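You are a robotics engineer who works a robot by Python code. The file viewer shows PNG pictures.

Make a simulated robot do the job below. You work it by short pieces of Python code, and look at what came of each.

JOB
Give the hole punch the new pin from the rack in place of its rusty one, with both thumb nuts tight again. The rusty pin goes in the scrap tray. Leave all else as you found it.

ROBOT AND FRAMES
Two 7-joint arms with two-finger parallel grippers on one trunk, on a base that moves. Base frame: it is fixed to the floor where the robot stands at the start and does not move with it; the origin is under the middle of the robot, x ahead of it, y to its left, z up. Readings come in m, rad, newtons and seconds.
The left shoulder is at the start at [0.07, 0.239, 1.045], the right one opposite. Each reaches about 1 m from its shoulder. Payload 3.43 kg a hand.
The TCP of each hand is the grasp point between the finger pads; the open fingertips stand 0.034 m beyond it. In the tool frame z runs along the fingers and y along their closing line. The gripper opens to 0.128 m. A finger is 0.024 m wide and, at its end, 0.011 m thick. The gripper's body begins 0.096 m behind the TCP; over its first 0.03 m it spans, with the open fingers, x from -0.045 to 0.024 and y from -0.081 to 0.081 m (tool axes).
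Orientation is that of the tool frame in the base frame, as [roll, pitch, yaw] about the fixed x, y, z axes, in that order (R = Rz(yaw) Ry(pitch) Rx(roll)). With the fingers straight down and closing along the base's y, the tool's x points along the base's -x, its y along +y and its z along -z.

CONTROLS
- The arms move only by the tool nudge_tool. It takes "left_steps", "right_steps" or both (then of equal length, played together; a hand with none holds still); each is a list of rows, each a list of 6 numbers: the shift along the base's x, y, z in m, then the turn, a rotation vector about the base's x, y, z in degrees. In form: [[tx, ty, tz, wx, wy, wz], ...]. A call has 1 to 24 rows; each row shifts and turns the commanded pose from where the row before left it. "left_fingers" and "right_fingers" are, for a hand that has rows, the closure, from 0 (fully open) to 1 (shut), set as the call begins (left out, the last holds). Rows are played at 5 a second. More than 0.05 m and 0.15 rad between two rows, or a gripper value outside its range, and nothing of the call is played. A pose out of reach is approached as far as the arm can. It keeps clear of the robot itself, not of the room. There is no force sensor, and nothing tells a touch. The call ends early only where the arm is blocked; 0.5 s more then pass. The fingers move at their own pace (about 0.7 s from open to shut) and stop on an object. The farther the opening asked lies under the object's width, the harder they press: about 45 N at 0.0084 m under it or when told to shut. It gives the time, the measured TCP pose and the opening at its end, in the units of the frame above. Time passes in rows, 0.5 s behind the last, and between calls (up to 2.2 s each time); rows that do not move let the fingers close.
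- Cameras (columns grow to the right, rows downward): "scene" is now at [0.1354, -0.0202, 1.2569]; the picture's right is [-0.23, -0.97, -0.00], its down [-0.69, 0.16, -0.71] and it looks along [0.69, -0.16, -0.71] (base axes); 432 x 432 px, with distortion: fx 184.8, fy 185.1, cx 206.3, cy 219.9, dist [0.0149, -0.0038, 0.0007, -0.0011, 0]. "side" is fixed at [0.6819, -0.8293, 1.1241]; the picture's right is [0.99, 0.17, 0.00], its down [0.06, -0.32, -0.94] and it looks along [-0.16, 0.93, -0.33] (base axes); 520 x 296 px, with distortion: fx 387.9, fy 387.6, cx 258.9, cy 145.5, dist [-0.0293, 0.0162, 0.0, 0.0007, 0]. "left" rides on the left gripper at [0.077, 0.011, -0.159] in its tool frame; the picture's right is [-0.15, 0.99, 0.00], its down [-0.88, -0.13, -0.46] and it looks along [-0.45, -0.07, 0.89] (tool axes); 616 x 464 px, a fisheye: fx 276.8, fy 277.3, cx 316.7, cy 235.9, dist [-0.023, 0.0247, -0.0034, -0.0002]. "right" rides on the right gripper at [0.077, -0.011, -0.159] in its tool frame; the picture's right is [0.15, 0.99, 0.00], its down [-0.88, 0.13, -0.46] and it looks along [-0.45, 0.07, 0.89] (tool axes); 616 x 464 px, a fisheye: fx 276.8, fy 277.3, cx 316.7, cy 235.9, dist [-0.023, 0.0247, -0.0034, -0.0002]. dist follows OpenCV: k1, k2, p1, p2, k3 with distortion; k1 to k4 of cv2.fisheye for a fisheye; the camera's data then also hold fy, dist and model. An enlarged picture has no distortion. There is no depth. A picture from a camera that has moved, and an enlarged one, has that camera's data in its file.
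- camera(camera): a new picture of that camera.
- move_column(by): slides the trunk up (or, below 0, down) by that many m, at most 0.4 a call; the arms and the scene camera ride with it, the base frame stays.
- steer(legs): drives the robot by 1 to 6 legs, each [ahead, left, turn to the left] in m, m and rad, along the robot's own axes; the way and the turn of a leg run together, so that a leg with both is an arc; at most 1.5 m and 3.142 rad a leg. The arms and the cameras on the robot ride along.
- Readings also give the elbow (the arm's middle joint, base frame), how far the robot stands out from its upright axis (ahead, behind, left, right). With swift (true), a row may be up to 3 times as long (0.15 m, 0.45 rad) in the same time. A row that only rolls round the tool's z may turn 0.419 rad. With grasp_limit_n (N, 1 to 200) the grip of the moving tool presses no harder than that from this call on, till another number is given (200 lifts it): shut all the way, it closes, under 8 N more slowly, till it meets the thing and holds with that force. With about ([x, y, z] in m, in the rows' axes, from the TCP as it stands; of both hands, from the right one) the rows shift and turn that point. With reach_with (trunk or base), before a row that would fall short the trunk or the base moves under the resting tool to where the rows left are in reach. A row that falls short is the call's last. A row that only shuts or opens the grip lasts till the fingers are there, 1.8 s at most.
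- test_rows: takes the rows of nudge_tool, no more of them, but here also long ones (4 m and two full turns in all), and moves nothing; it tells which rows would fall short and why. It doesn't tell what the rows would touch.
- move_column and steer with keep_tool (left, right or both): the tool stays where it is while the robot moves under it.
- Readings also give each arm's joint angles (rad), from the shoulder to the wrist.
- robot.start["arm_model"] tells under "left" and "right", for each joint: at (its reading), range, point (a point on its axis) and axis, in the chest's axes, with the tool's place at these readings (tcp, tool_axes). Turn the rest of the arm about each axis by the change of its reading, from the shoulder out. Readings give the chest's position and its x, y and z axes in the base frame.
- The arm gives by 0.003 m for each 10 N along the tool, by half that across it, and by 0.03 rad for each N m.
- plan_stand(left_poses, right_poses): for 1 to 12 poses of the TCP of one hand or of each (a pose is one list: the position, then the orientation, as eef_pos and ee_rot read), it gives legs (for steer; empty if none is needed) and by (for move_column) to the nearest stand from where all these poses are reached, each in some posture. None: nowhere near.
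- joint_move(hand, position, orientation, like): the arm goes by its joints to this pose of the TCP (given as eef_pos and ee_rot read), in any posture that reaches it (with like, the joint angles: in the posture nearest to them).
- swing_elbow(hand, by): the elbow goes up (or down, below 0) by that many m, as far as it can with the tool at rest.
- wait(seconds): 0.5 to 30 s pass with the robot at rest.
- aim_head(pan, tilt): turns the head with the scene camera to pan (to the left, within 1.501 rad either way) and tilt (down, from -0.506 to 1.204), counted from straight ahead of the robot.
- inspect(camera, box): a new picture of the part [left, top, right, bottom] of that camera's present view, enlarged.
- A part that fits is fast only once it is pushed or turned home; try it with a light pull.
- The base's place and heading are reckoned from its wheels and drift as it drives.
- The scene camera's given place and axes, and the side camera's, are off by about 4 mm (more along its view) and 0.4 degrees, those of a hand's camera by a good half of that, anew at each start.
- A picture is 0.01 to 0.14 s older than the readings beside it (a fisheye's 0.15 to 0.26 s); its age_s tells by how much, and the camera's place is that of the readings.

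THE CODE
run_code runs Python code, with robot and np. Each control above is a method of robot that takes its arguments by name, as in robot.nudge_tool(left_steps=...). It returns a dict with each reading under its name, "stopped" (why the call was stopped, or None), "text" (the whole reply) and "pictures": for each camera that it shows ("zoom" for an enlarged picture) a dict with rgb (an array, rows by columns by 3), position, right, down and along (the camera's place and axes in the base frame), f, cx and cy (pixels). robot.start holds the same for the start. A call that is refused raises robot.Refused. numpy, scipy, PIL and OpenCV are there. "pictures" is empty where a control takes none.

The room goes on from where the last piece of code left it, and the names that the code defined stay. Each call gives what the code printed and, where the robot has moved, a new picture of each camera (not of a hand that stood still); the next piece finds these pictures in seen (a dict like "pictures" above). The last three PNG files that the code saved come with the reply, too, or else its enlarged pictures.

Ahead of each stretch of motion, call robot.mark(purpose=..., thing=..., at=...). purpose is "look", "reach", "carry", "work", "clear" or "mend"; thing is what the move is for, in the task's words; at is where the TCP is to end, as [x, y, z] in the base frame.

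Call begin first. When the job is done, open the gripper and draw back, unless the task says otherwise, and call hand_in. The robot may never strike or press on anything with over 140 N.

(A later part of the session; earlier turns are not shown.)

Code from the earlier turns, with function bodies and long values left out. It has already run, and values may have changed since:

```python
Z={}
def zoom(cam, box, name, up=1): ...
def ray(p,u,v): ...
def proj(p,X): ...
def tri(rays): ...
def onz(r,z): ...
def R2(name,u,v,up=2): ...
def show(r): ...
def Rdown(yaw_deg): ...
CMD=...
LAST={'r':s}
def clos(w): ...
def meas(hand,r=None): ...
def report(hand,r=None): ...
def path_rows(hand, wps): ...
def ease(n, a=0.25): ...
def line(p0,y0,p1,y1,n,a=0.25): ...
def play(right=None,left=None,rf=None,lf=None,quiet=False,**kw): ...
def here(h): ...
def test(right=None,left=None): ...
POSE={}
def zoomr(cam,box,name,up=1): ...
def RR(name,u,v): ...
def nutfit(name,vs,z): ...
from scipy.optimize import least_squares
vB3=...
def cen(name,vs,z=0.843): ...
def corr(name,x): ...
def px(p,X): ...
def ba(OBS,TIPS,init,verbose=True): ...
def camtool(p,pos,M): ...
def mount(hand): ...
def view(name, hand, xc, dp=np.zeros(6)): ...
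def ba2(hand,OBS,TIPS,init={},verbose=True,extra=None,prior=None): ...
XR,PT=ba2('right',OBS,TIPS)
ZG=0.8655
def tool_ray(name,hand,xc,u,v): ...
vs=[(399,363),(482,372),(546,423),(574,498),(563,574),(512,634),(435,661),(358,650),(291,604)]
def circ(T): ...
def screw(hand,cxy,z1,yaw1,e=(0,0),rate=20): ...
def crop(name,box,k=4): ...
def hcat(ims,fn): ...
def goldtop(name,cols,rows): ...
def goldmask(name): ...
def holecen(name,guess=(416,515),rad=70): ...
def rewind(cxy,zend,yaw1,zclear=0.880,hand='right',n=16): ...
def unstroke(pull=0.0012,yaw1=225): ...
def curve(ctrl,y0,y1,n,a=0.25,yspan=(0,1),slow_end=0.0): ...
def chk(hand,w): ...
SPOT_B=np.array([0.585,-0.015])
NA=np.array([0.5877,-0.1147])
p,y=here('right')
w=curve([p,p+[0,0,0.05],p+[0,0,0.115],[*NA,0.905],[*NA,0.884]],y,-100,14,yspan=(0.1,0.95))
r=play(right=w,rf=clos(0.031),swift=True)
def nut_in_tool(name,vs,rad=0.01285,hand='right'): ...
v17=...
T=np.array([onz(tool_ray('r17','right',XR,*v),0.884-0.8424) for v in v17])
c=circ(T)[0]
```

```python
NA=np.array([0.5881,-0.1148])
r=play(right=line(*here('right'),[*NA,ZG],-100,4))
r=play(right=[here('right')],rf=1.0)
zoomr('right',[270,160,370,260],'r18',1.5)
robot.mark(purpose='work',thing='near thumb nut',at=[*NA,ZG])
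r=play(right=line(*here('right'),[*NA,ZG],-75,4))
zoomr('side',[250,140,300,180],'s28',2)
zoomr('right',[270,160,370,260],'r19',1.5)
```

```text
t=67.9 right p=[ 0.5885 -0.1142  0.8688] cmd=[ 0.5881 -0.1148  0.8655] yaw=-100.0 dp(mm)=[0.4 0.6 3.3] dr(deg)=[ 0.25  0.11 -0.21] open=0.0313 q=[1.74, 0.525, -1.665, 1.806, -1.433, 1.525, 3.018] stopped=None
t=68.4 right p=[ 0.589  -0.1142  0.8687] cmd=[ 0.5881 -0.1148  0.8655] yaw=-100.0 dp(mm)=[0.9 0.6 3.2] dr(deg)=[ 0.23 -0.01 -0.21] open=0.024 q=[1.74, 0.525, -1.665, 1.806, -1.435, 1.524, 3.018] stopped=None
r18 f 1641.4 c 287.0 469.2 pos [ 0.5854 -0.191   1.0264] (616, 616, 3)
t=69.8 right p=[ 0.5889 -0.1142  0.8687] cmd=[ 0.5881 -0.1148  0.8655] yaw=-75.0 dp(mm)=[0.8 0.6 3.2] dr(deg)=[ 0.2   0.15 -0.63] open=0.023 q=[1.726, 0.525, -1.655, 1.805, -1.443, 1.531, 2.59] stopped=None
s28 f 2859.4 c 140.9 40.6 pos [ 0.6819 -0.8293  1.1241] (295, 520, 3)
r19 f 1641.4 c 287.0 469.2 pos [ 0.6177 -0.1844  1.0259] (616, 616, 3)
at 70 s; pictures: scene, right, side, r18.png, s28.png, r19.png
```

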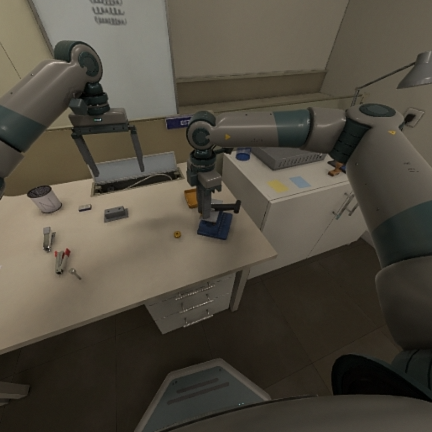

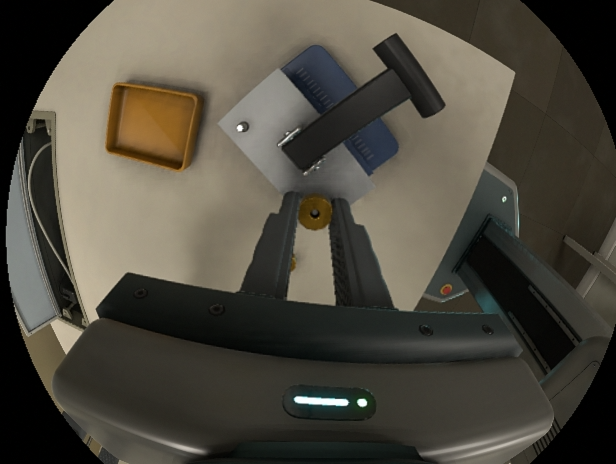

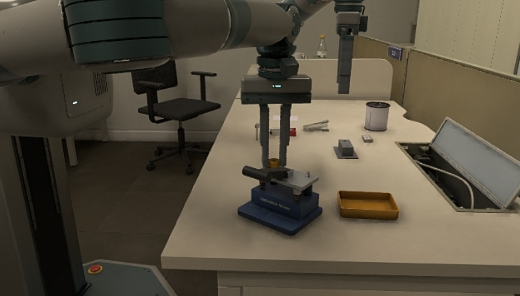

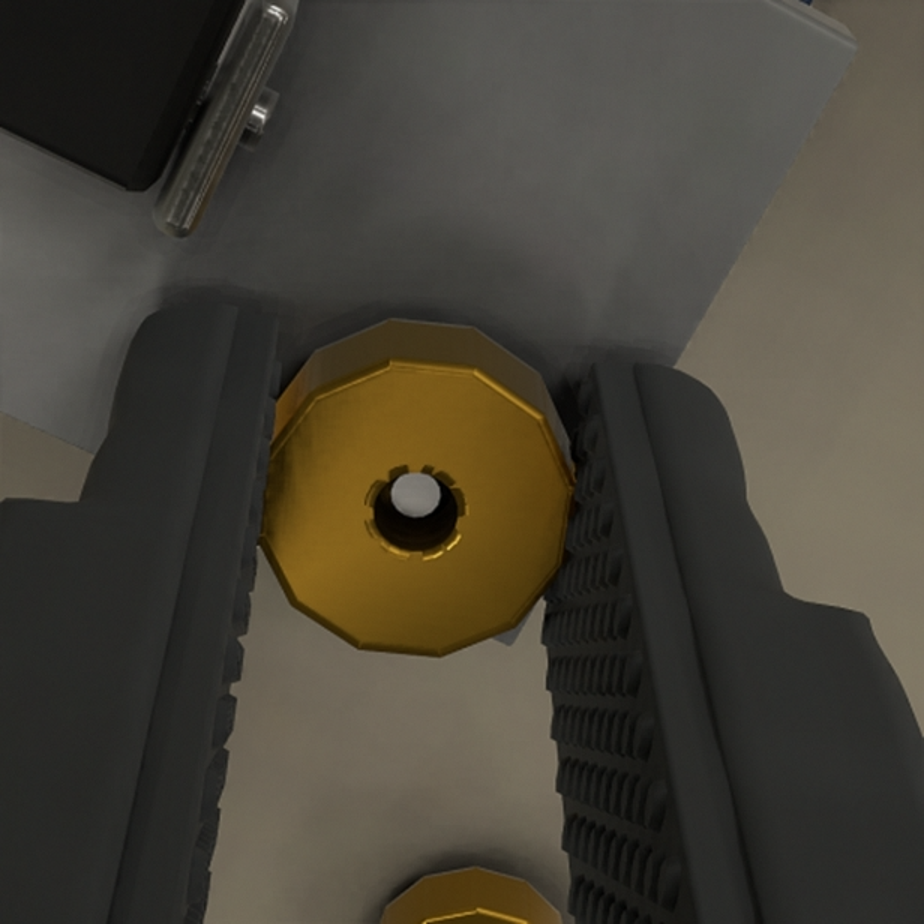

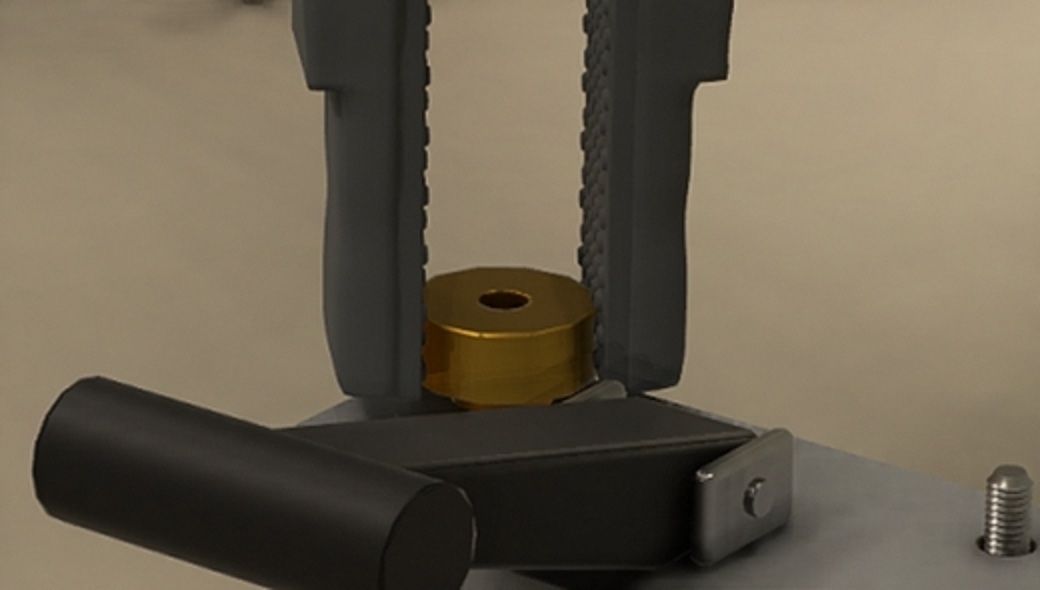

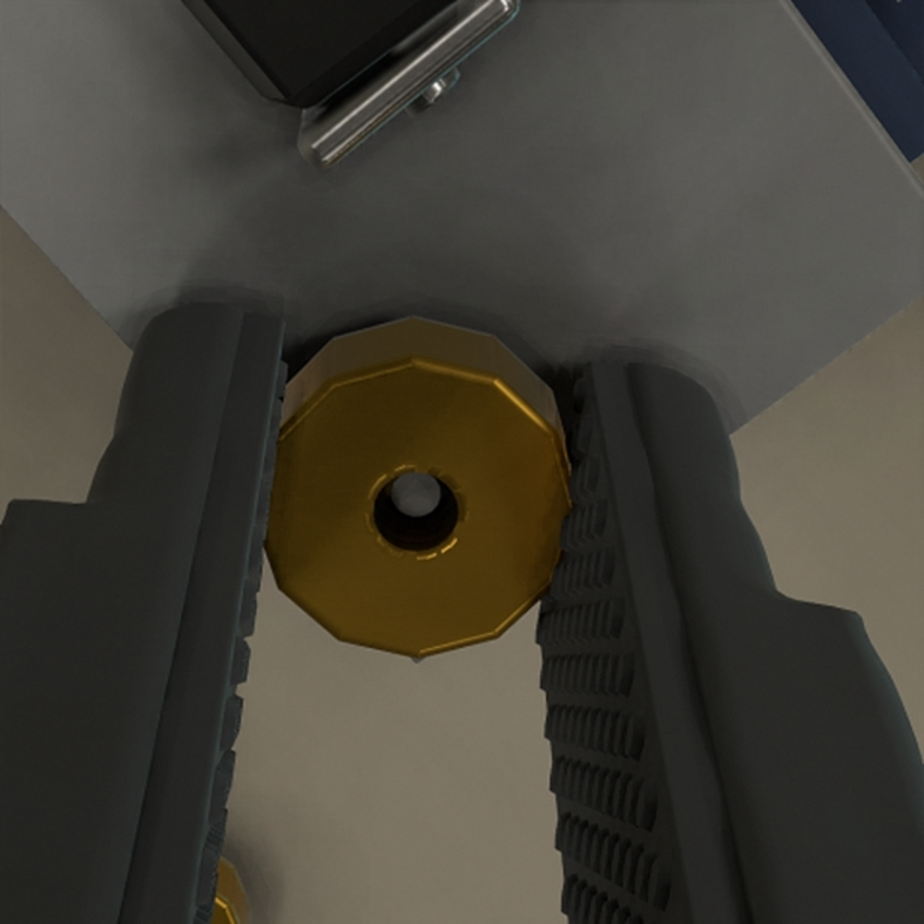

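```python
def rewind(cxy,zend,yaw1,zclear=0.879,hand='right',n=16):
    p0,y0=here(hand)
    ts=ease(n,0.13); out=[(p0.copy(),y0)]
    ztop=max(zend,zclear)
    for i,t in enumerate(ts):
        xy=p0[:2]+(np.array(cxy)-p0[:2])*t
        z=p0[2]+(ztop-p0[2])*min(1,(i+1)/3)
        if i==n-2: z=zend+(ztop-zend)*0.8
        if i==n-1: z=zend+(ztop-zend)*0.3
        out.append((np.array([*xy,z]),y0+(yaw1-y0)*t))
    out+= [(np.array([*cxy,zend]),yaw1)]
    return out
BOXA=[250,140,300,180]
t0=goldtop('s28',(232,244),(60,200)); print(t0, goldtop('s27',(232,244),(60,200)))
r=unstroke(pull=0,yaw1=238)
zoomr('side',BOXA,'sA0',2); print((t0-goldtop('sA0',(232,244),(60,200)))/6.9)
zoomr('right',[270,160,370,260],'r20',1.5)
w=rewind(NA,ZG+0.0009-0.001,-99); chk('right',w)
r=play(right=w,rf=clos(0.031),swift=True)
r=play(right=[here('right')],rf=1.0)
r=unstroke(pull=0,yaw1=238)
zoomr('side',BOXA,'sA1',2); print((t0-goldtop('sA1',(232,244),(60,200)))/6.9)
zoomr('right',[270,160,370,260],'r21',1.5)
```

```text
267.9525940624312 269.06235635302755
t=73.5 right p=[ 0.5882 -0.1135  0.8687] cmd=[ 0.5881 -0.1148  0.8664] yaw=238.0 dp(mm)=[0.1 1.3 2.3] dr(deg)=[ 0.21 -0.1  -0.33] open=0.0231 q=[1.599, 0.525, -1.477, 1.806, -1.527, 1.667, -2.862] stopped=None
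sA0 f 2859.4 c 140.9 40.6 pos [ 0.6819 -0.8293  1.1241] (295, 520, 3)
0.7680973611216119
r20 f 1641.4 c 287.0 469.2 pos [ 0.5553 -0.1843  1.0279] (616, 616, 3)
18 max step 0.0068 max turn 23.2
t=77.8 right p=[ 0.5884 -0.1131  0.8671] cmd=[ 0.5881 -0.1148  0.8654] yaw=-99.0 dp(mm)=[0.3 1.7 1.7] dr(deg)=[ 0.01  0.09 -0.47] open=0.0309 q=[1.78, 0.518, -1.721, 1.805, -1.405, 1.484, 2.998] stopped=None
t=78.8 right p=[ 0.5887 -0.1131  0.8671] cmd=[ 0.5881 -0.1148  0.8654] yaw=-99.0 dp(mm)=[0.6 1.7 1.7] dr(deg)=[ 0.01  0.09 -0.47] open=0.0248 q=[1.78, 0.518, -1.721, 1.803, -1.405, 1.484, 2.998] stopped=None
t=82.8 right p=[ 0.5876 -0.1139  0.8686] cmd=[ 0.5881 -0.1148  0.8663] yaw=238.0 dp(mm)=[-0.5  0.9  2.3] dr(deg)=[0.29 0.13 0.02] open=0.0248 q=[1.649, 0.525, -1.517, 1.799, -1.485, 1.642, -2.873] stopped=None
sA1 f 2859.4 c 140.9 40.6 pos [ 0.6819 -0.8293  1.1241] (295, 520, 3)
1.8171171403711002
r21 f 1641.4 c 287.0 469.2 pos [ 0.5571 -0.184   1.0274] (616, 616, 3)
at 83 s; pictures: scene, right, side, r20.png, sA1.png, r21.png
```

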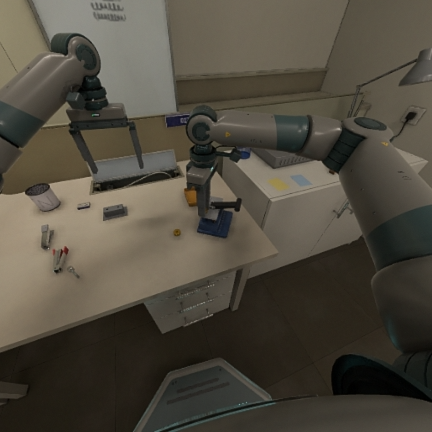

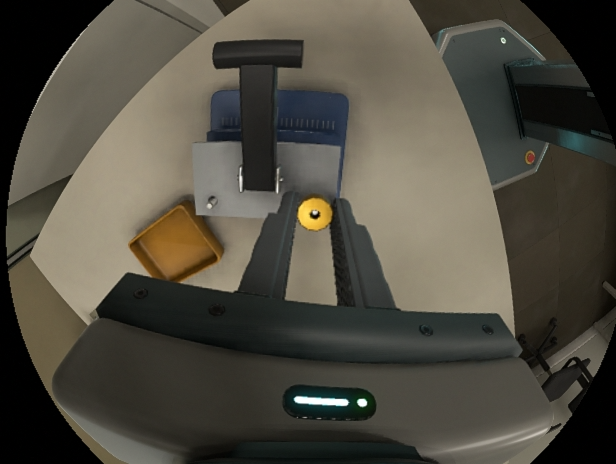

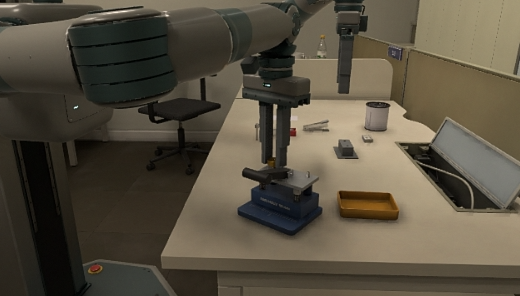

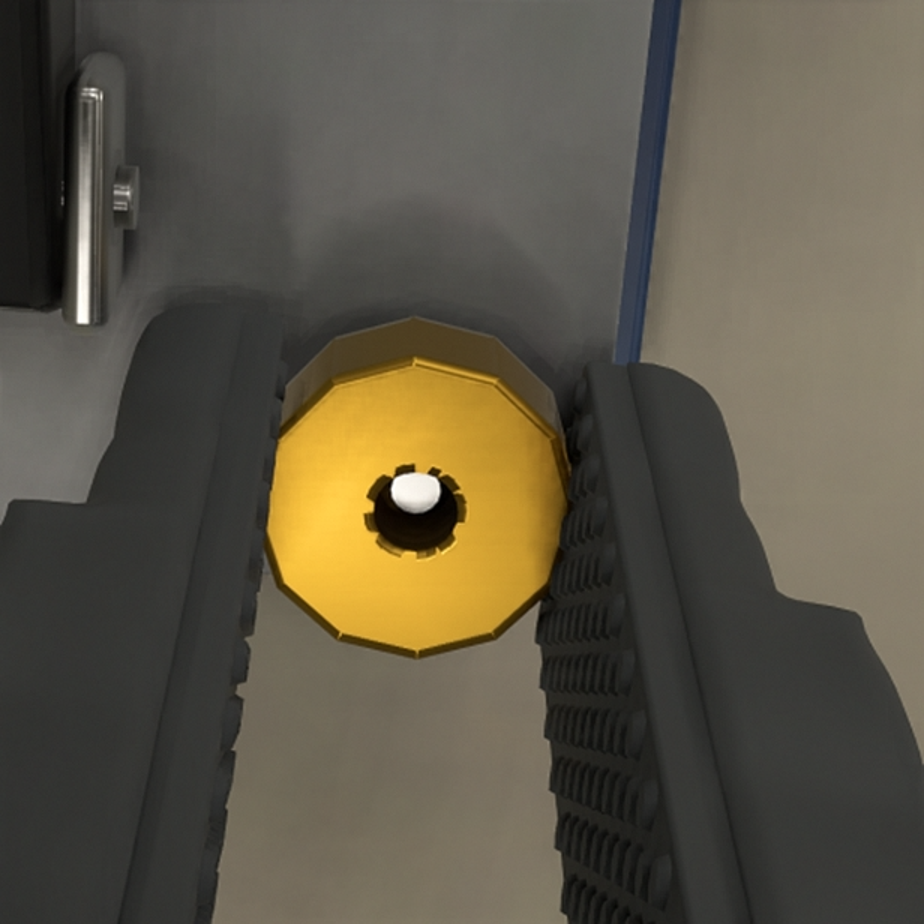

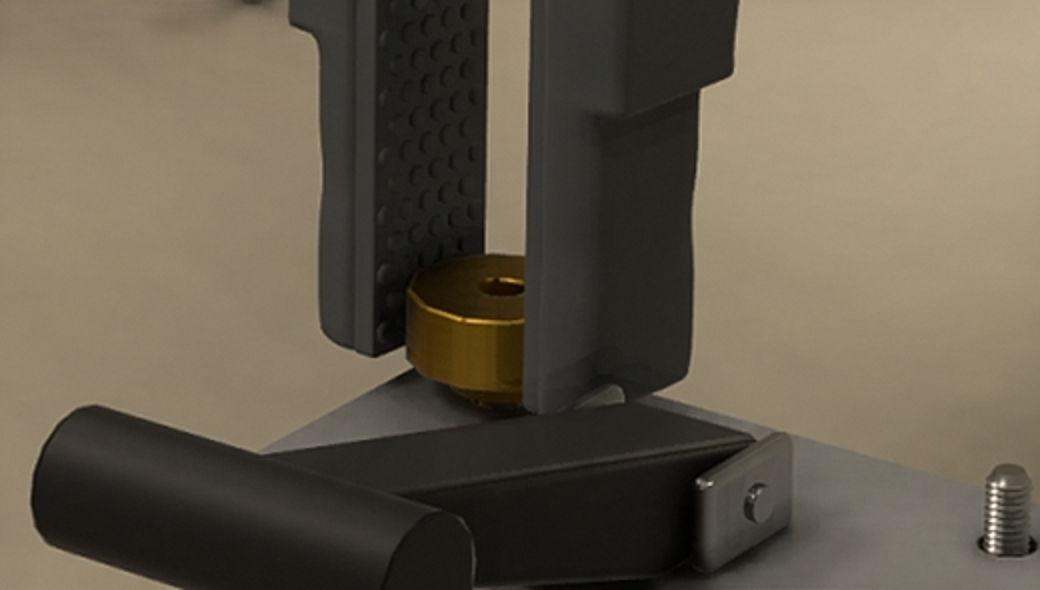

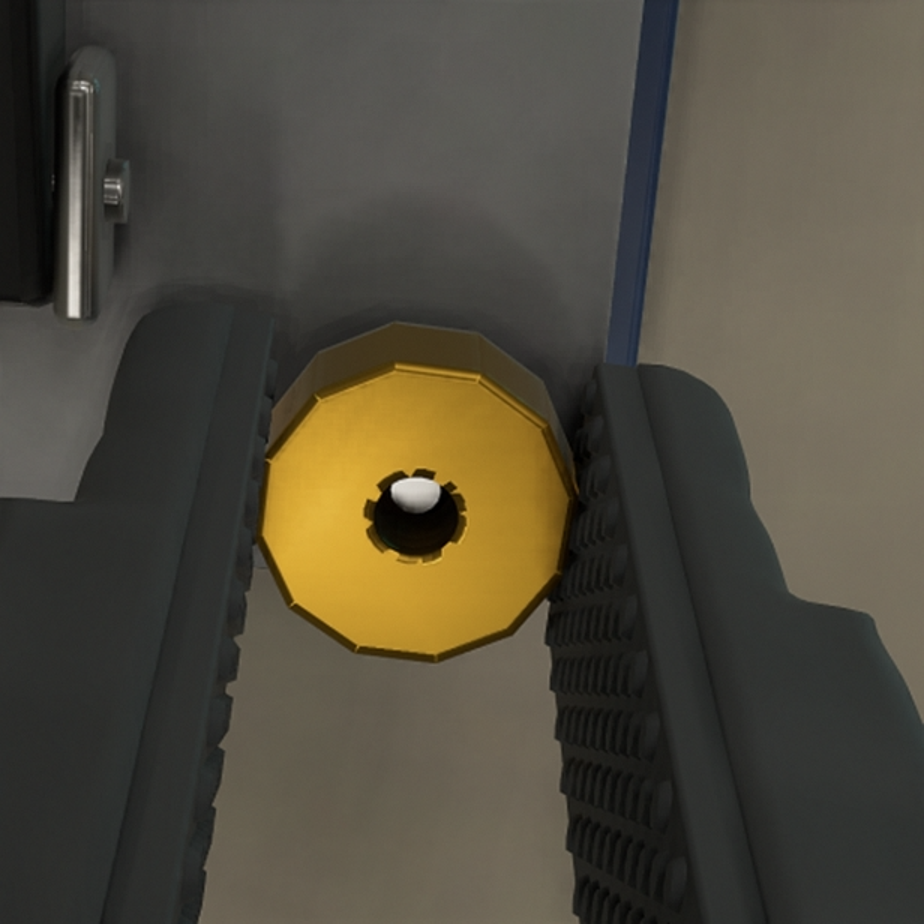

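```python
for k in (2,3):
    w=rewind(NA,ZG+0.00093*k-0.001,-99)
    r=play(right=w,rf=clos(0.031),swift=True)
    r=play(right=[here('right')],rf=1.0,quiet=True)
    r=unstroke(pull=0,yaw1=238)
    zoomr('side',BOXA,f'sA{k}',2); print((t0-goldtop(f'sA{k}',(232,244),(60,200)))/6.9)
    if r['stopped']: break
zoomr('side',[232,150,332,235],'s29',2)
```

```text
t=87.1 right p=[ 0.5893 -0.1178  0.8785] cmd=[ 0.5881 -0.1148  0.8664] yaw=-99.0 dp(mm)=[ 1.2 -3.  12.1] dr(deg)=[-0.12 -0.02 -0.52] open=0.0303 q=[1.881, 0.506, -1.824, 1.789, -1.328, 1.421, 2.965] stopped=None
t=91.7 right p=[ 0.583  -0.1111  0.88  ] cmd=[ 0.5881 -0.1148  0.8673] yaw=238.0 dp(mm)=[-5.1  3.7 12.7] dr(deg)=[-0.03  0.81 -0.5 ] open=0.0 q=[1.663, 0.518, -1.52, 1.792, -1.461, 1.651, -2.866] stopped=None
sA2 f 2859.4 c 140.9 40.6 pos [ 0.6819 -0.8293  1.1241] (295, 520, 3)
-5.111249386698017
t=92.5 right p=[ 0.586  -0.1127  0.8802] cmd=[ 0.5881 -0.1148  0.8673] yaw=-99.0 dp(mm)=[-2.1  2.1 12.9] dr(deg)=[ -0.41   0.87 -23.85] open=0.0089 q=[1.667, 0.518, -1.517, 1.791, -1.457, 1.656, -2.861] stopped=stopped in row 1 (right hand): the arm was blocked; the commanded pose is now the measured one
time: 92.5
left_eef_pos: [0.7229, 0.1313, 0.9824]
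left_ee_rot: [3.14, -0.003, -3.141]
left_opening: 0.1281
left_joint angles: [1.609, 0.295, -1.107, 1.155, 1.4, -2.018, 0.829]
left_elbow: [0.4873, 0.3364, 1.0816]
right_eef_pos: [0.586, -0.1127, 0.8802]
right_ee_rot: [3.13, -0.012, -2.144]
right_opening: 0.0089
right_joint angles: [1.667, 0.518, -1.517, 1.791, -1.457, 1.656, -2.861]
right_elbow: [0.4583, -0.4238, 1.0894]
right joints allow a turn about the tool's z of: [5.934, 0.0]
trunk travel left (down, up): [-0.531, 0.409]
robot x, y, heading: [-0.0002, -0.0009, -0.001]
stands out: [0.782, 0.299, 0.423, 0.491]
chest position: [0.0054, 0.0, 1.0515]
chest axes: [[1.0, 0.0, -0.0052], [0.0, 1.0, 0.0002], [0.0052, -0.0002, 1.0]]
head pan, tilt: [-0.23, 0.78]
stopped in row 1 (right hand): the arm was blocked; the commanded pose is now the measured one
t=94.2 right p=[ 0.5849 -0.1124  0.8801] cmd=[ 0.5881 -0.1148  0.8682] yaw=238.0 dp(mm)=[-3.2  2.4 11.9] dr(deg)=[-0.22  0.81  7.81] open=0.0 q=[1.499, 0.492, -1.278, 1.796, -1.567, 1.843, -2.997] stopped=None
time: 94.2
left_eef_pos: [0.7232, 0.1337, 0.9815]
left_ee_rot: [3.14, -0.001, -3.141]
left_opening: 0.1281
left_joint angles: [1.614, 0.297, -1.112, 1.155, 1.407, -2.016, 0.831]
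left_elbow: [0.4862, 0.3354, 1.0821]
right_eef_pos: [0.5849, -0.1124, 0.8801]
right_ee_rot: [3.131, -0.01, -1.993]
right_opening: 0.0
right_joint angles: [1.499, 0.492, -1.278, 1.796, -1.567, 1.843, -2.997]
right_elbow: [0.4633, -0.415, 1.0308]
right hand out of reach, approached as far as the arm can: row 2 (row 2: joint 7 at its end (1 is at the shoulder); short by 0.001 m and 0.279 rad)
right joints allow a turn about the tool's z of: [5.934, 0.0]
trunk travel left (down, up): [-0.531, 0.409]
robot x, y, heading: [-0.0005, -0.0008, -0.001]
stands out: [0.781, 0.299, 0.424, 0.49]
chest position: [0.0062, -0.001, 1.049]
chest axes: [[1.0, 0.0, -0.0048], [0.0, 1.0, 0.0001], [0.0048, -0.0001, 1.0]]
head pan, tilt: [-0.23, 0.78]
sA3 f 2859.4 c 140.9 40.6 pos [ 0.6819 -0.8293  1.1241] (295, 520, 3)
-5.726812585007908
s29 f 1344.1 c 179.7 -15.7 pos [ 0.6819 -0.8293  1.1241] (295, 520, 3)
at 94 s; pictures: scene, right, side, sA2.png, sA3.png, s29.png
```

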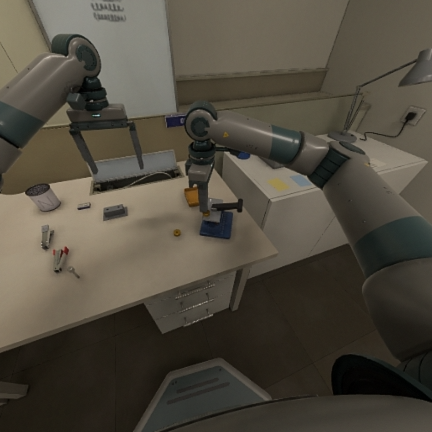

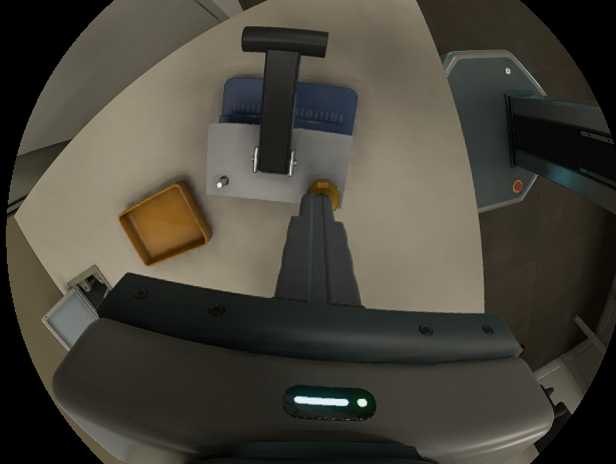

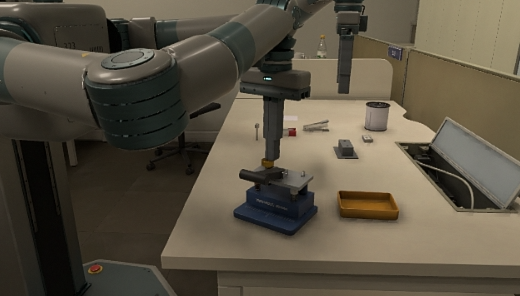

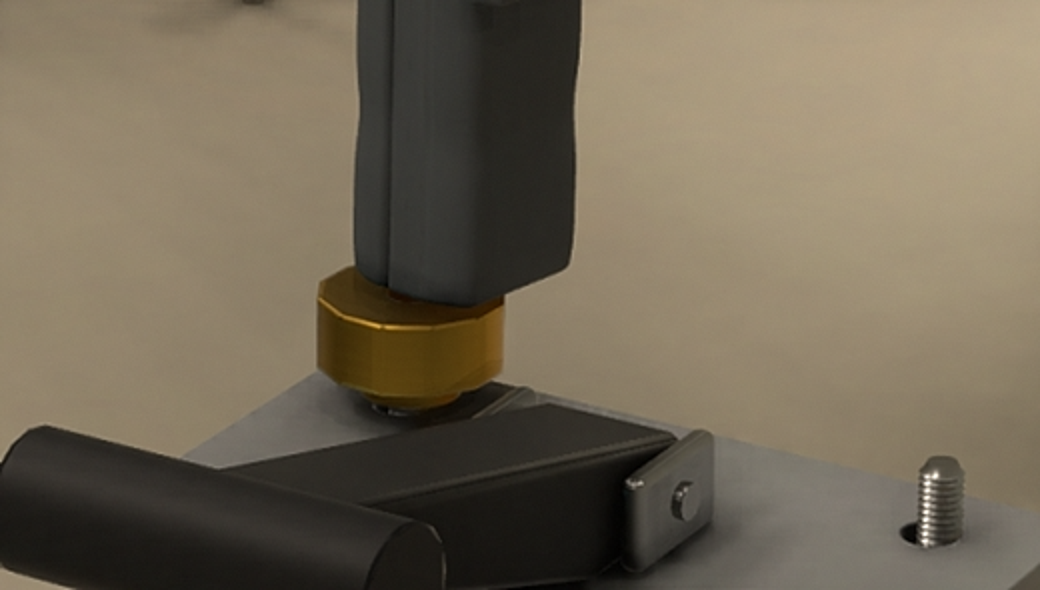

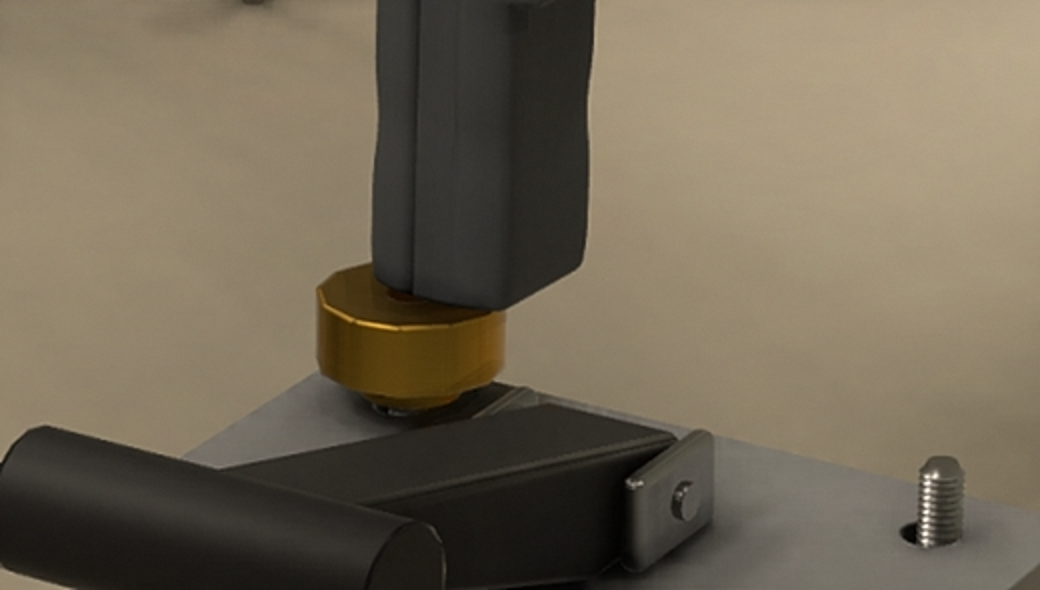

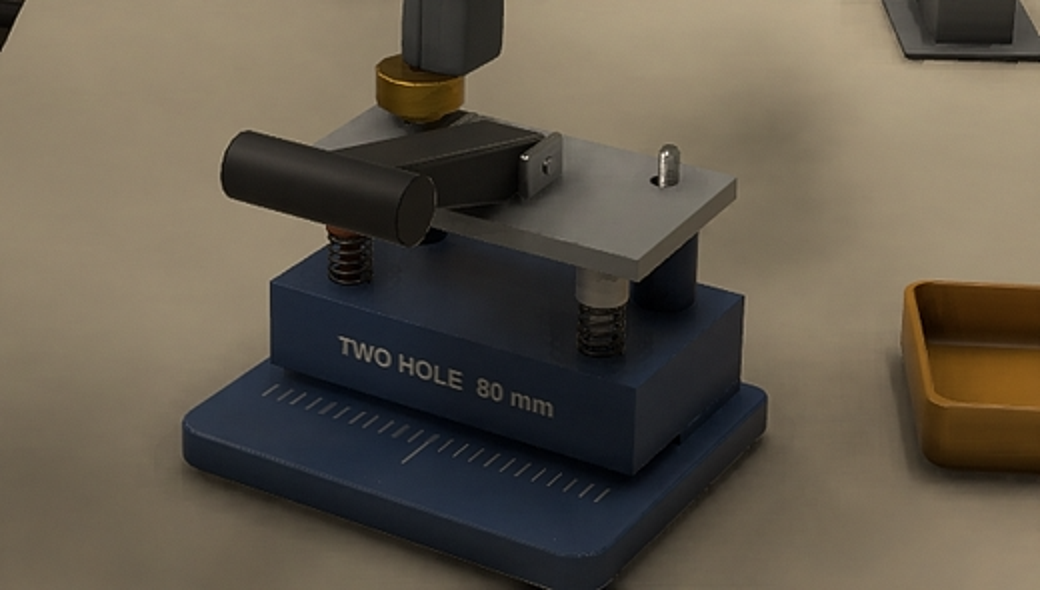

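```python
robot.mark(purpose='mend',thing='near thumb nut',at=[0.585,-0.112,0.893])
p,M=meas('right')
r=robot.nudge_tool(right_steps=[[0,0,0.004,0,0,0],[0,0,0.005,0.1,-0.4,-8],[0,0,0.004,0.1,-0.4,-8],[0,0,0,0,0,-8],[0,0,0,0,0,-6]]); LAST['r']=r
print(r['text'])
def rebase(hand,near):
    p,M=meas(hand); y=np.degrees(np.arctan2(M[1,0],M[0,0])); y=y+360*round((near-y)/360)
    CMD[hand]['p']=p.copy(); CMD[hand]['yaw']=y; report(hand)
rebase('right',220)
zoomr('right',[200,90,380,240],'r22',1.5)
```

```text
time: 95.8
left_eef_pos: [0.7233, 0.1336, 0.9814]
left_ee_rot: [3.14, -0.001, -3.141]
left_opening: 0.1281
left_joint angles: [1.611, 0.297, -1.107, 1.157, 1.401, -2.018, 0.831]
left_elbow: [0.4882, 0.3356, 1.081]
right_eef_pos: [0.584, -0.1119, 0.8915]
right_ee_rot: [3.141, 0.0, -2.511]
right_opening: 0.0
right_joint angles: [1.606, 0.513, -1.398, 1.803, -1.503, 1.747, -2.471]
right_elbow: [0.4602, -0.4224, 1.0694]
right joints allow a turn about the tool's z of: [5.411, -0.524]
trunk travel left (down, up): [-0.531, 0.409]
robot x, y, heading: [-0.0005, -0.0008, -0.001]
stands out: [0.781, 0.299, 0.424, 0.493]
chest position: [0.0053, -0.0011, 1.0502]
chest axes: [[1.0, 0.0, -0.005], [0.0, 1.0, 0.0002], [0.005, -0.0002, 1.0]]
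head pan, tilt: [-0.23, 0.78]
t=95.8 right p=[ 0.584  -0.1119  0.8915] cmd=[ 0.584  -0.1119  0.8915] yaw=216.1 dp(mm)=[0. 0. 0.] dr(deg)=[0.03 0.02 0.  ] open=0.0 q=[1.606, 0.513, -1.398, 1.803, -1.503, 1.747, -2.471] stopped=None
r22 f 807.6 c 406.6 555.0 pos [ 0.5285 -0.1652  1.0517] (616, 616, 3)
at 96 s; pictures: scene, right, side, r22.png
```

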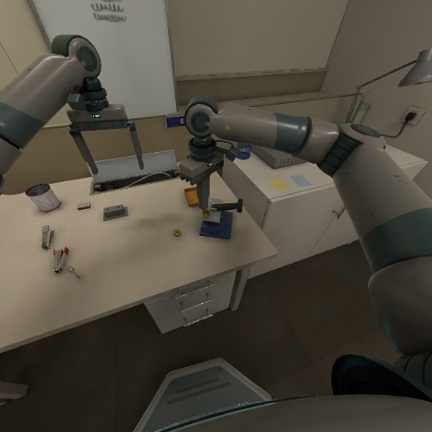

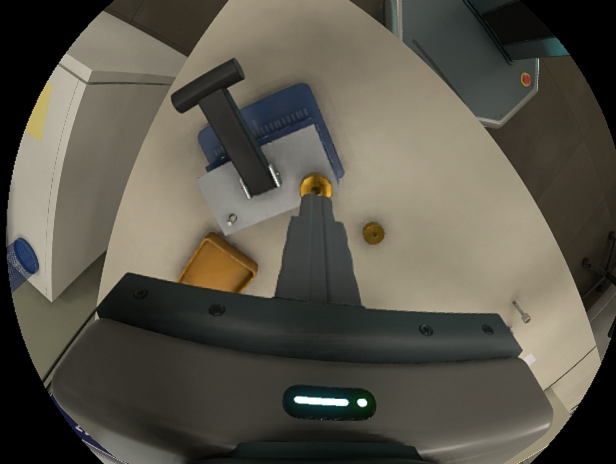

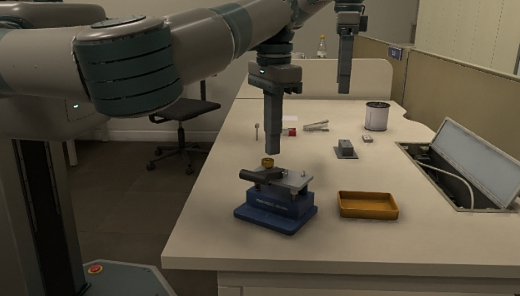

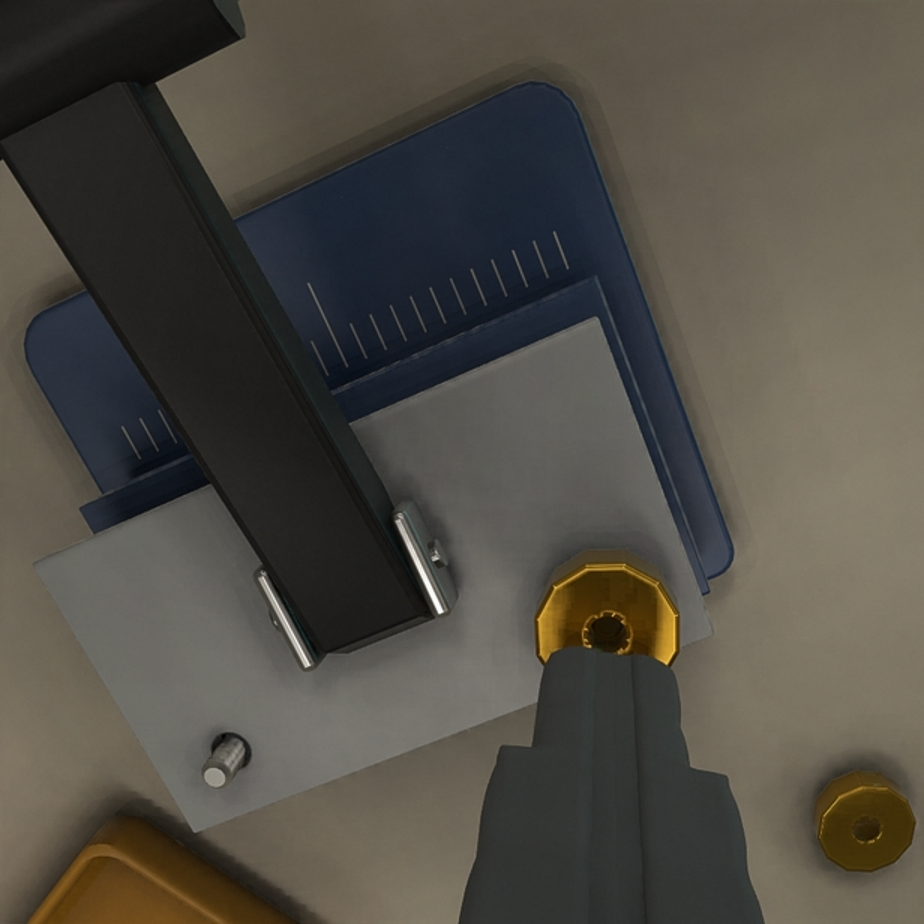

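```python
zoomr('side',BOXA,'s30',2)
zoomr('right',[280,150,350,220],'r23',1.5)
def wray(name,u,v,hand='right',xc=None):
    p,_,_=view(name,hand,XR if xc is None else xc); up=p['up']; return ray(p,(u+0.5)/up-0.5,(v+0.5)/up-0.5)
# side camera: shift so that it agrees with the hand frame at the punch
o,d=R2('s27',505,300); X=np.array([0.5877,-0.1147,0.8424]); e1=(X-o)-((X-o)@d)*d
o,d=R2('s12',500,295); X=np.array([0.6582,-0.1531,0.8424]); e2=(X-o)-((X-o)@d)*d
print(e1,e2); SIDE_OFF=(e1+e2)/2
def sray(name,u,v):
    o,d=R2(name,u,v,Z[name].get('up',2)); return o+SIDE_OFF,d
print(tri([wray('r22',214,776),sray('sA3',941,460)]))
for z in (0.844,0.845,0.846): print(onz(wray('r22',607,632),z))
```

```text
s30 f 2859.4 c 140.9 40.6 pos [ 0.6819 -0.8293  1.1241] (295, 520, 3)
r23 f 2298.0 c 323.0 744.4 pos [ 0.5285 -0.1652  1.0517] (616, 616, 3)
[-0.0028 -0.0002  0.0005] [-0.0028  0.0001  0.0004]
(array([ 0.6489, -0.1512,  0.8387]), array([0.0002, 0.0002]))
[ 0.5755 -0.1191  0.844 ]
[ 0.5753 -0.1193  0.845 ]
[ 0.5751 -0.1196  0.846 ]
at 96 s; pictures: s30.png, r23.png
```

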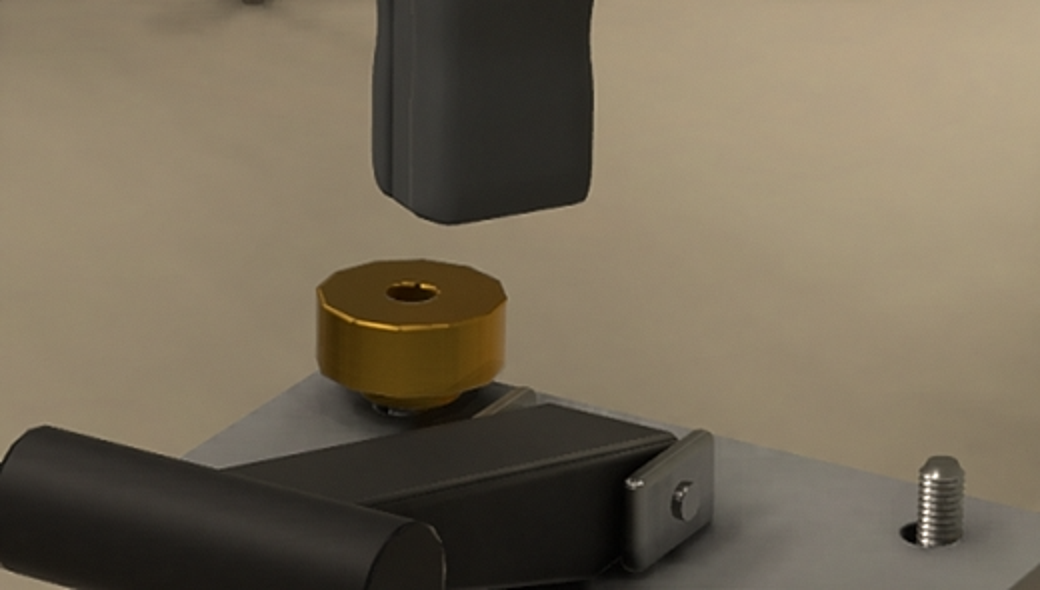

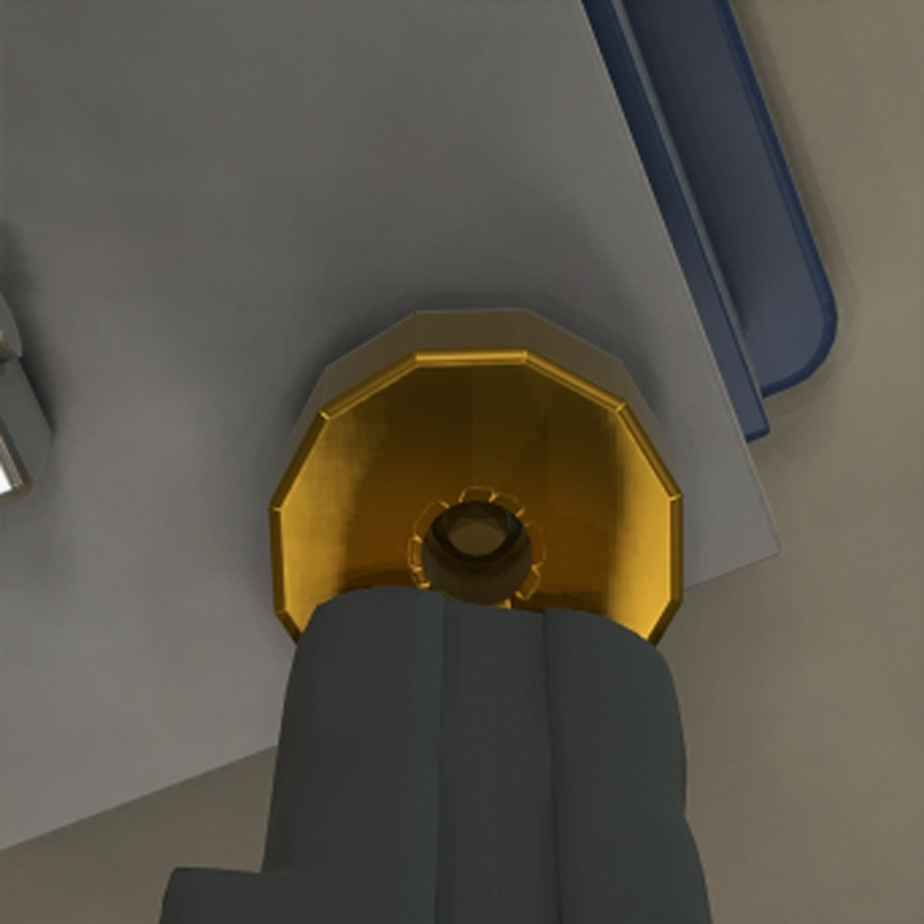

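```python
X,res=tri([wray('r23',477,553),sray('s30',413,292)]); print(X,res)
NA=X[:2].copy(); ZA=X[2]
def play(right=None,left=None,rf=None,lf=None,quiet=False,**kw):
    a={}
    if right is not None and left is not None:
        n=max(len(right),len(left)); right=right+[right[-1]]*(n-len(right)); left=left+[left[-1]]*(n-len(left))
    if right is not None:
        a['right_steps']=path_rows('right',right)
        if rf is not None: a['right_fingers']=rf
    if left is not None:
        a['left_steps']=path_rows('left',left)
        if lf is not None: a['left_fingers']=lf
    r=robot.nudge_tool(**a,**kw); LAST['r']=r
    for h,w in (('right',right),('left',left)):
        if w is not None:
            CMD[h]['p']=np.array(w[-1][0],float); CMD[h]['yaw']=float(w[-1][1])
            if not quiet or r['stopped']: report(h)
    if r['stopped'] or 'short by' in r['text']:
        print(r['text']); raise RuntimeError('call stopped or fell short')
    return r
def dev(hand): return meas(hand)[0]-CMD[hand]['p']
def settled(hand,xy=0.0025,z=0.004):
    d=dev(hand)
    if np.linalg.norm(d[:2])>xy or abs(d[2])>z: raise RuntimeError(f'off by {d}')
def holding(hand,lo,hi):
    o=LAST['r'][hand+'_opening']
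    if not lo<o<hi: raise RuntimeError(f'opening {o}')
w=line(*here('right'),[*NA,0.885],-86,17,a=0.2); chk('right',w)
r=play(right=w,rf=clos(0.036),swift=True)
zoomr('right',[270,160,370,260],'r24',1.5)
zoomr('side',BOXA,'s31',2)
```

```text
[ 0.5757 -0.1188  0.8444] [0. 0.]
17 max step 0.0009 max turn 20.8
t=99.8 right p=[ 0.5757 -0.1202  0.8865] cmd=[ 0.5757 -0.1188  0.885 ] yaw=-86.0 dp(mm)=[-0.  -1.4  1.5] dr(deg)=[ 0.39  0.12 -0.17] open=0.0362 q=[1.719, 0.552, -1.578, 1.847, -1.431, 1.597, 2.801] stopped=None
r24 f 1641.4 c 287.0 469.2 pos [ 0.59   -0.1951  1.0451] (616, 616, 3)
s31 f 2859.4 c 140.9 40.6 pos [ 0.6819 -0.8293  1.1241] (295, 520, 3)
at 100 s; pictures: scene, right, side, r24.png, s31.png
```

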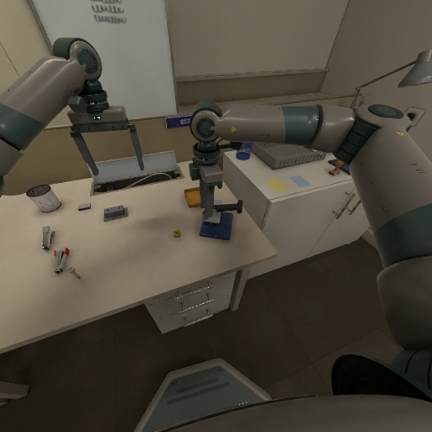

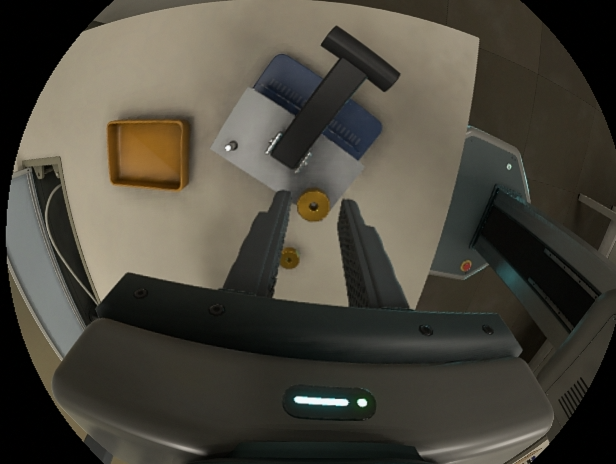

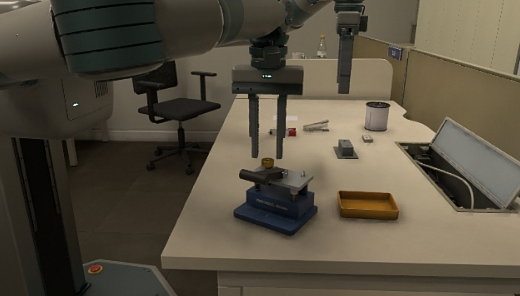

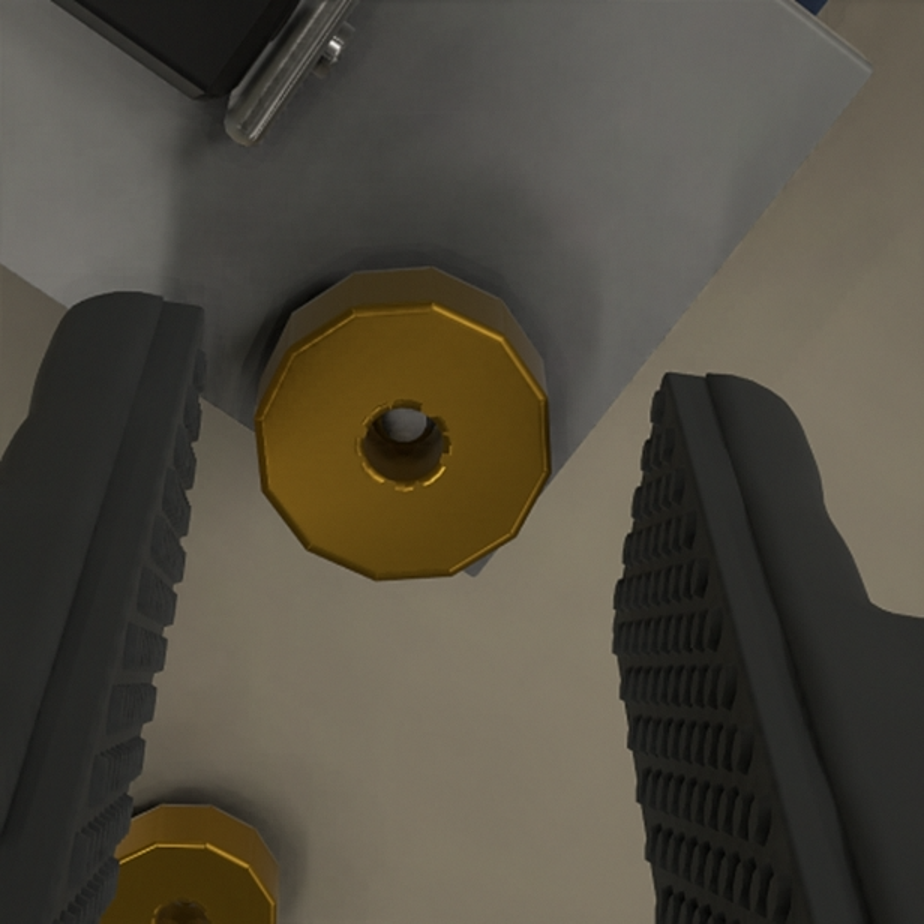

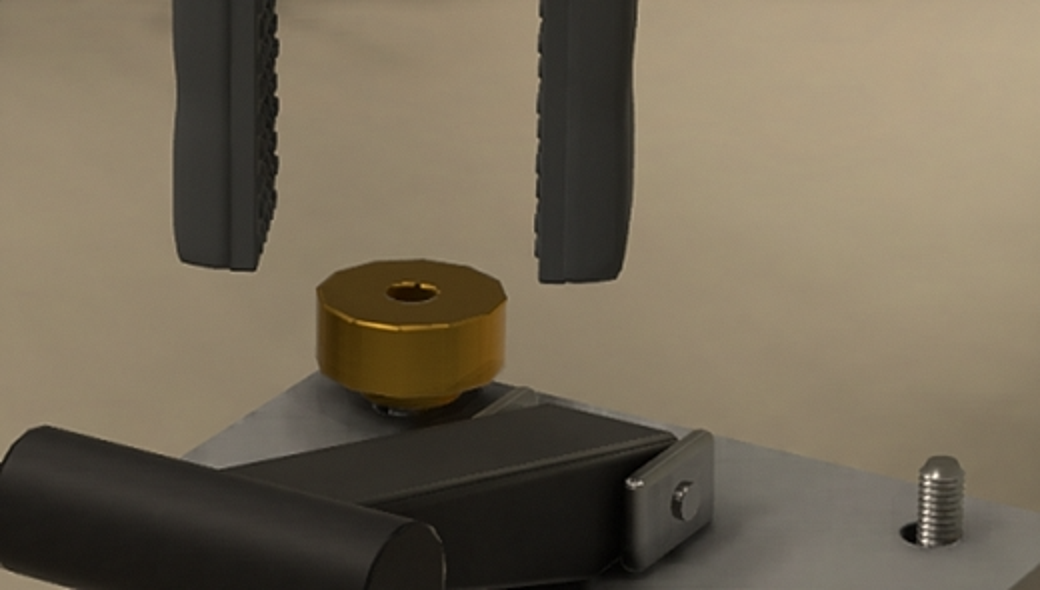

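```python
def true_tcp(hname,huv,X,sname,corners,hand='right'):
    # corners: list of (uv, tool xyz)
    o,d=wray(hname,*huv,hand=hand); p0=POSE[hname][2]; M=Rdown(POSE[hname][3]).as_matrix()
    def f(t):
        res=list(np.cross(X-(o+t),d))
        for uv,q in corners:
            so,sd=sray(sname,*uv); res+=list(np.cross(p0+t+M@np.array(q)-so,sd))
        return np.array(res)*1000
    so=least_squares(f,np.zeros(3),x_scale=0.001); return so.x,np.round(so.fun,2)
XA=np.array([*NA,ZA])
t,res=true_tcp('r24',(404,445),XA,'s31',[((257,270),(0.0118,0.0191,0.034)),((540,281),(0.0118,-0.0191,0.034))]); print(t*1000,res)
print(true_tcp('r17',(409,435),np.array([0.5877,-0.1147,0.8424]),'s27',[((358,254),(0.0118,0.0166,0.034)),((593,286),(0.0118,-0.0166,0.034))]))
print(true_tcp('r3',(406,402),np.array([0.6582,-0.1531,0.8424]),'s11',[((390,324),(0.0118,0.0189,0.034)),((591,349),(0.0118,-0.0189,0.034))]))
```

```text
[-1.0311 -0.2198  0.2861] [ 0.01  0.08  0.03  0.07 -0.09 -0.26 -0.06  0.13  0.34]
(array([-0.0006,  0.0003,  0.0009]), array([ 0.  ,  0.04,  0.01,  0.12, -0.05, -0.17, -0.12,  0.07,  0.2 ]))
(array([-0.0011,  0.0004,  0.0004]), array([-0.03,  0.48,  0.18,  0.17,  0.13,  0.3 , -0.19,  0.07,  0.17]))
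at 100 s; pictures: none, as the robot has not moved
```

```python
NA=np.array([0.5765,-0.1186]); zg=0.8672
r=play(right=line(*here('right'),[*NA,zg],-86,4)); settled('right')
r=play(right=[here('right')],rf=1.0); holding('right',0.021,0.027)
zoomr('right',[270,160,370,260],'r25',1.5)
robot.mark(purpose='work',thing='near thumb nut',at=[*NA,zg])
r=unstroke(pull=0,yaw1=230)
zoomr('side',BOXA,'sA4',2)
zoomr('right',[270,160,370,260],'r26',1.5)
CA=(190,205)
print(goldtop('s30',CA,(60,200)),goldtop('sA4',CA,(60,200)))
```

```text
t=101.2 right p=[ 0.5757 -0.1185  0.869 ] cmd=[ 0.5765 -0.1186  0.8672] yaw=-86.0 dp(mm)=[-0.8  0.1  1.8] dr(deg)=[ 0.28  0.05 -0.12] open=0.0362 q=[1.691, 0.55, -1.592, 1.85, -1.461, 1.578, 2.803] stopped=None
t=101.8 right p=[ 0.576  -0.1184  0.8693] cmd=[ 0.5765 -0.1186  0.8672] yaw=-86.0 dp(mm)=[-0.5  0.2  2.1] dr(deg)=[ 0.39  0.12 -0.12] open=0.024 q=[1.691, 0.55, -1.59, 1.85, -1.461, 1.578, 2.803] stopped=None
r25 f 1641.4 c 287.0 469.2 pos [ 0.5919 -0.1947  1.0271] (616, 616, 3)
t=105.6 right p=[ 0.5767 -0.1184  0.8698] cmd=[ 0.5765 -0.1186  0.8681] yaw=230.0 dp(mm)=[0.2 0.2 1.7] dr(deg)=[ 0.15 -0.17 -0.  ] open=0.024 q=[1.567, 0.545, -1.426, 1.855, -1.541, 1.702, -2.702] stopped=None
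sA4 f 2859.4 c 140.9 40.6 pos [ 0.6819 -0.8293  1.1241] (295, 520, 3)
r26 f 1641.4 c 287.0 469.2 pos [ 0.5346 -0.1843  1.0287] (616, 616, 3)
260.4645656863012 253.18951549469963
at 106 s; pictures: scene, right, side, r25.png, sA4.png, r26.png
```

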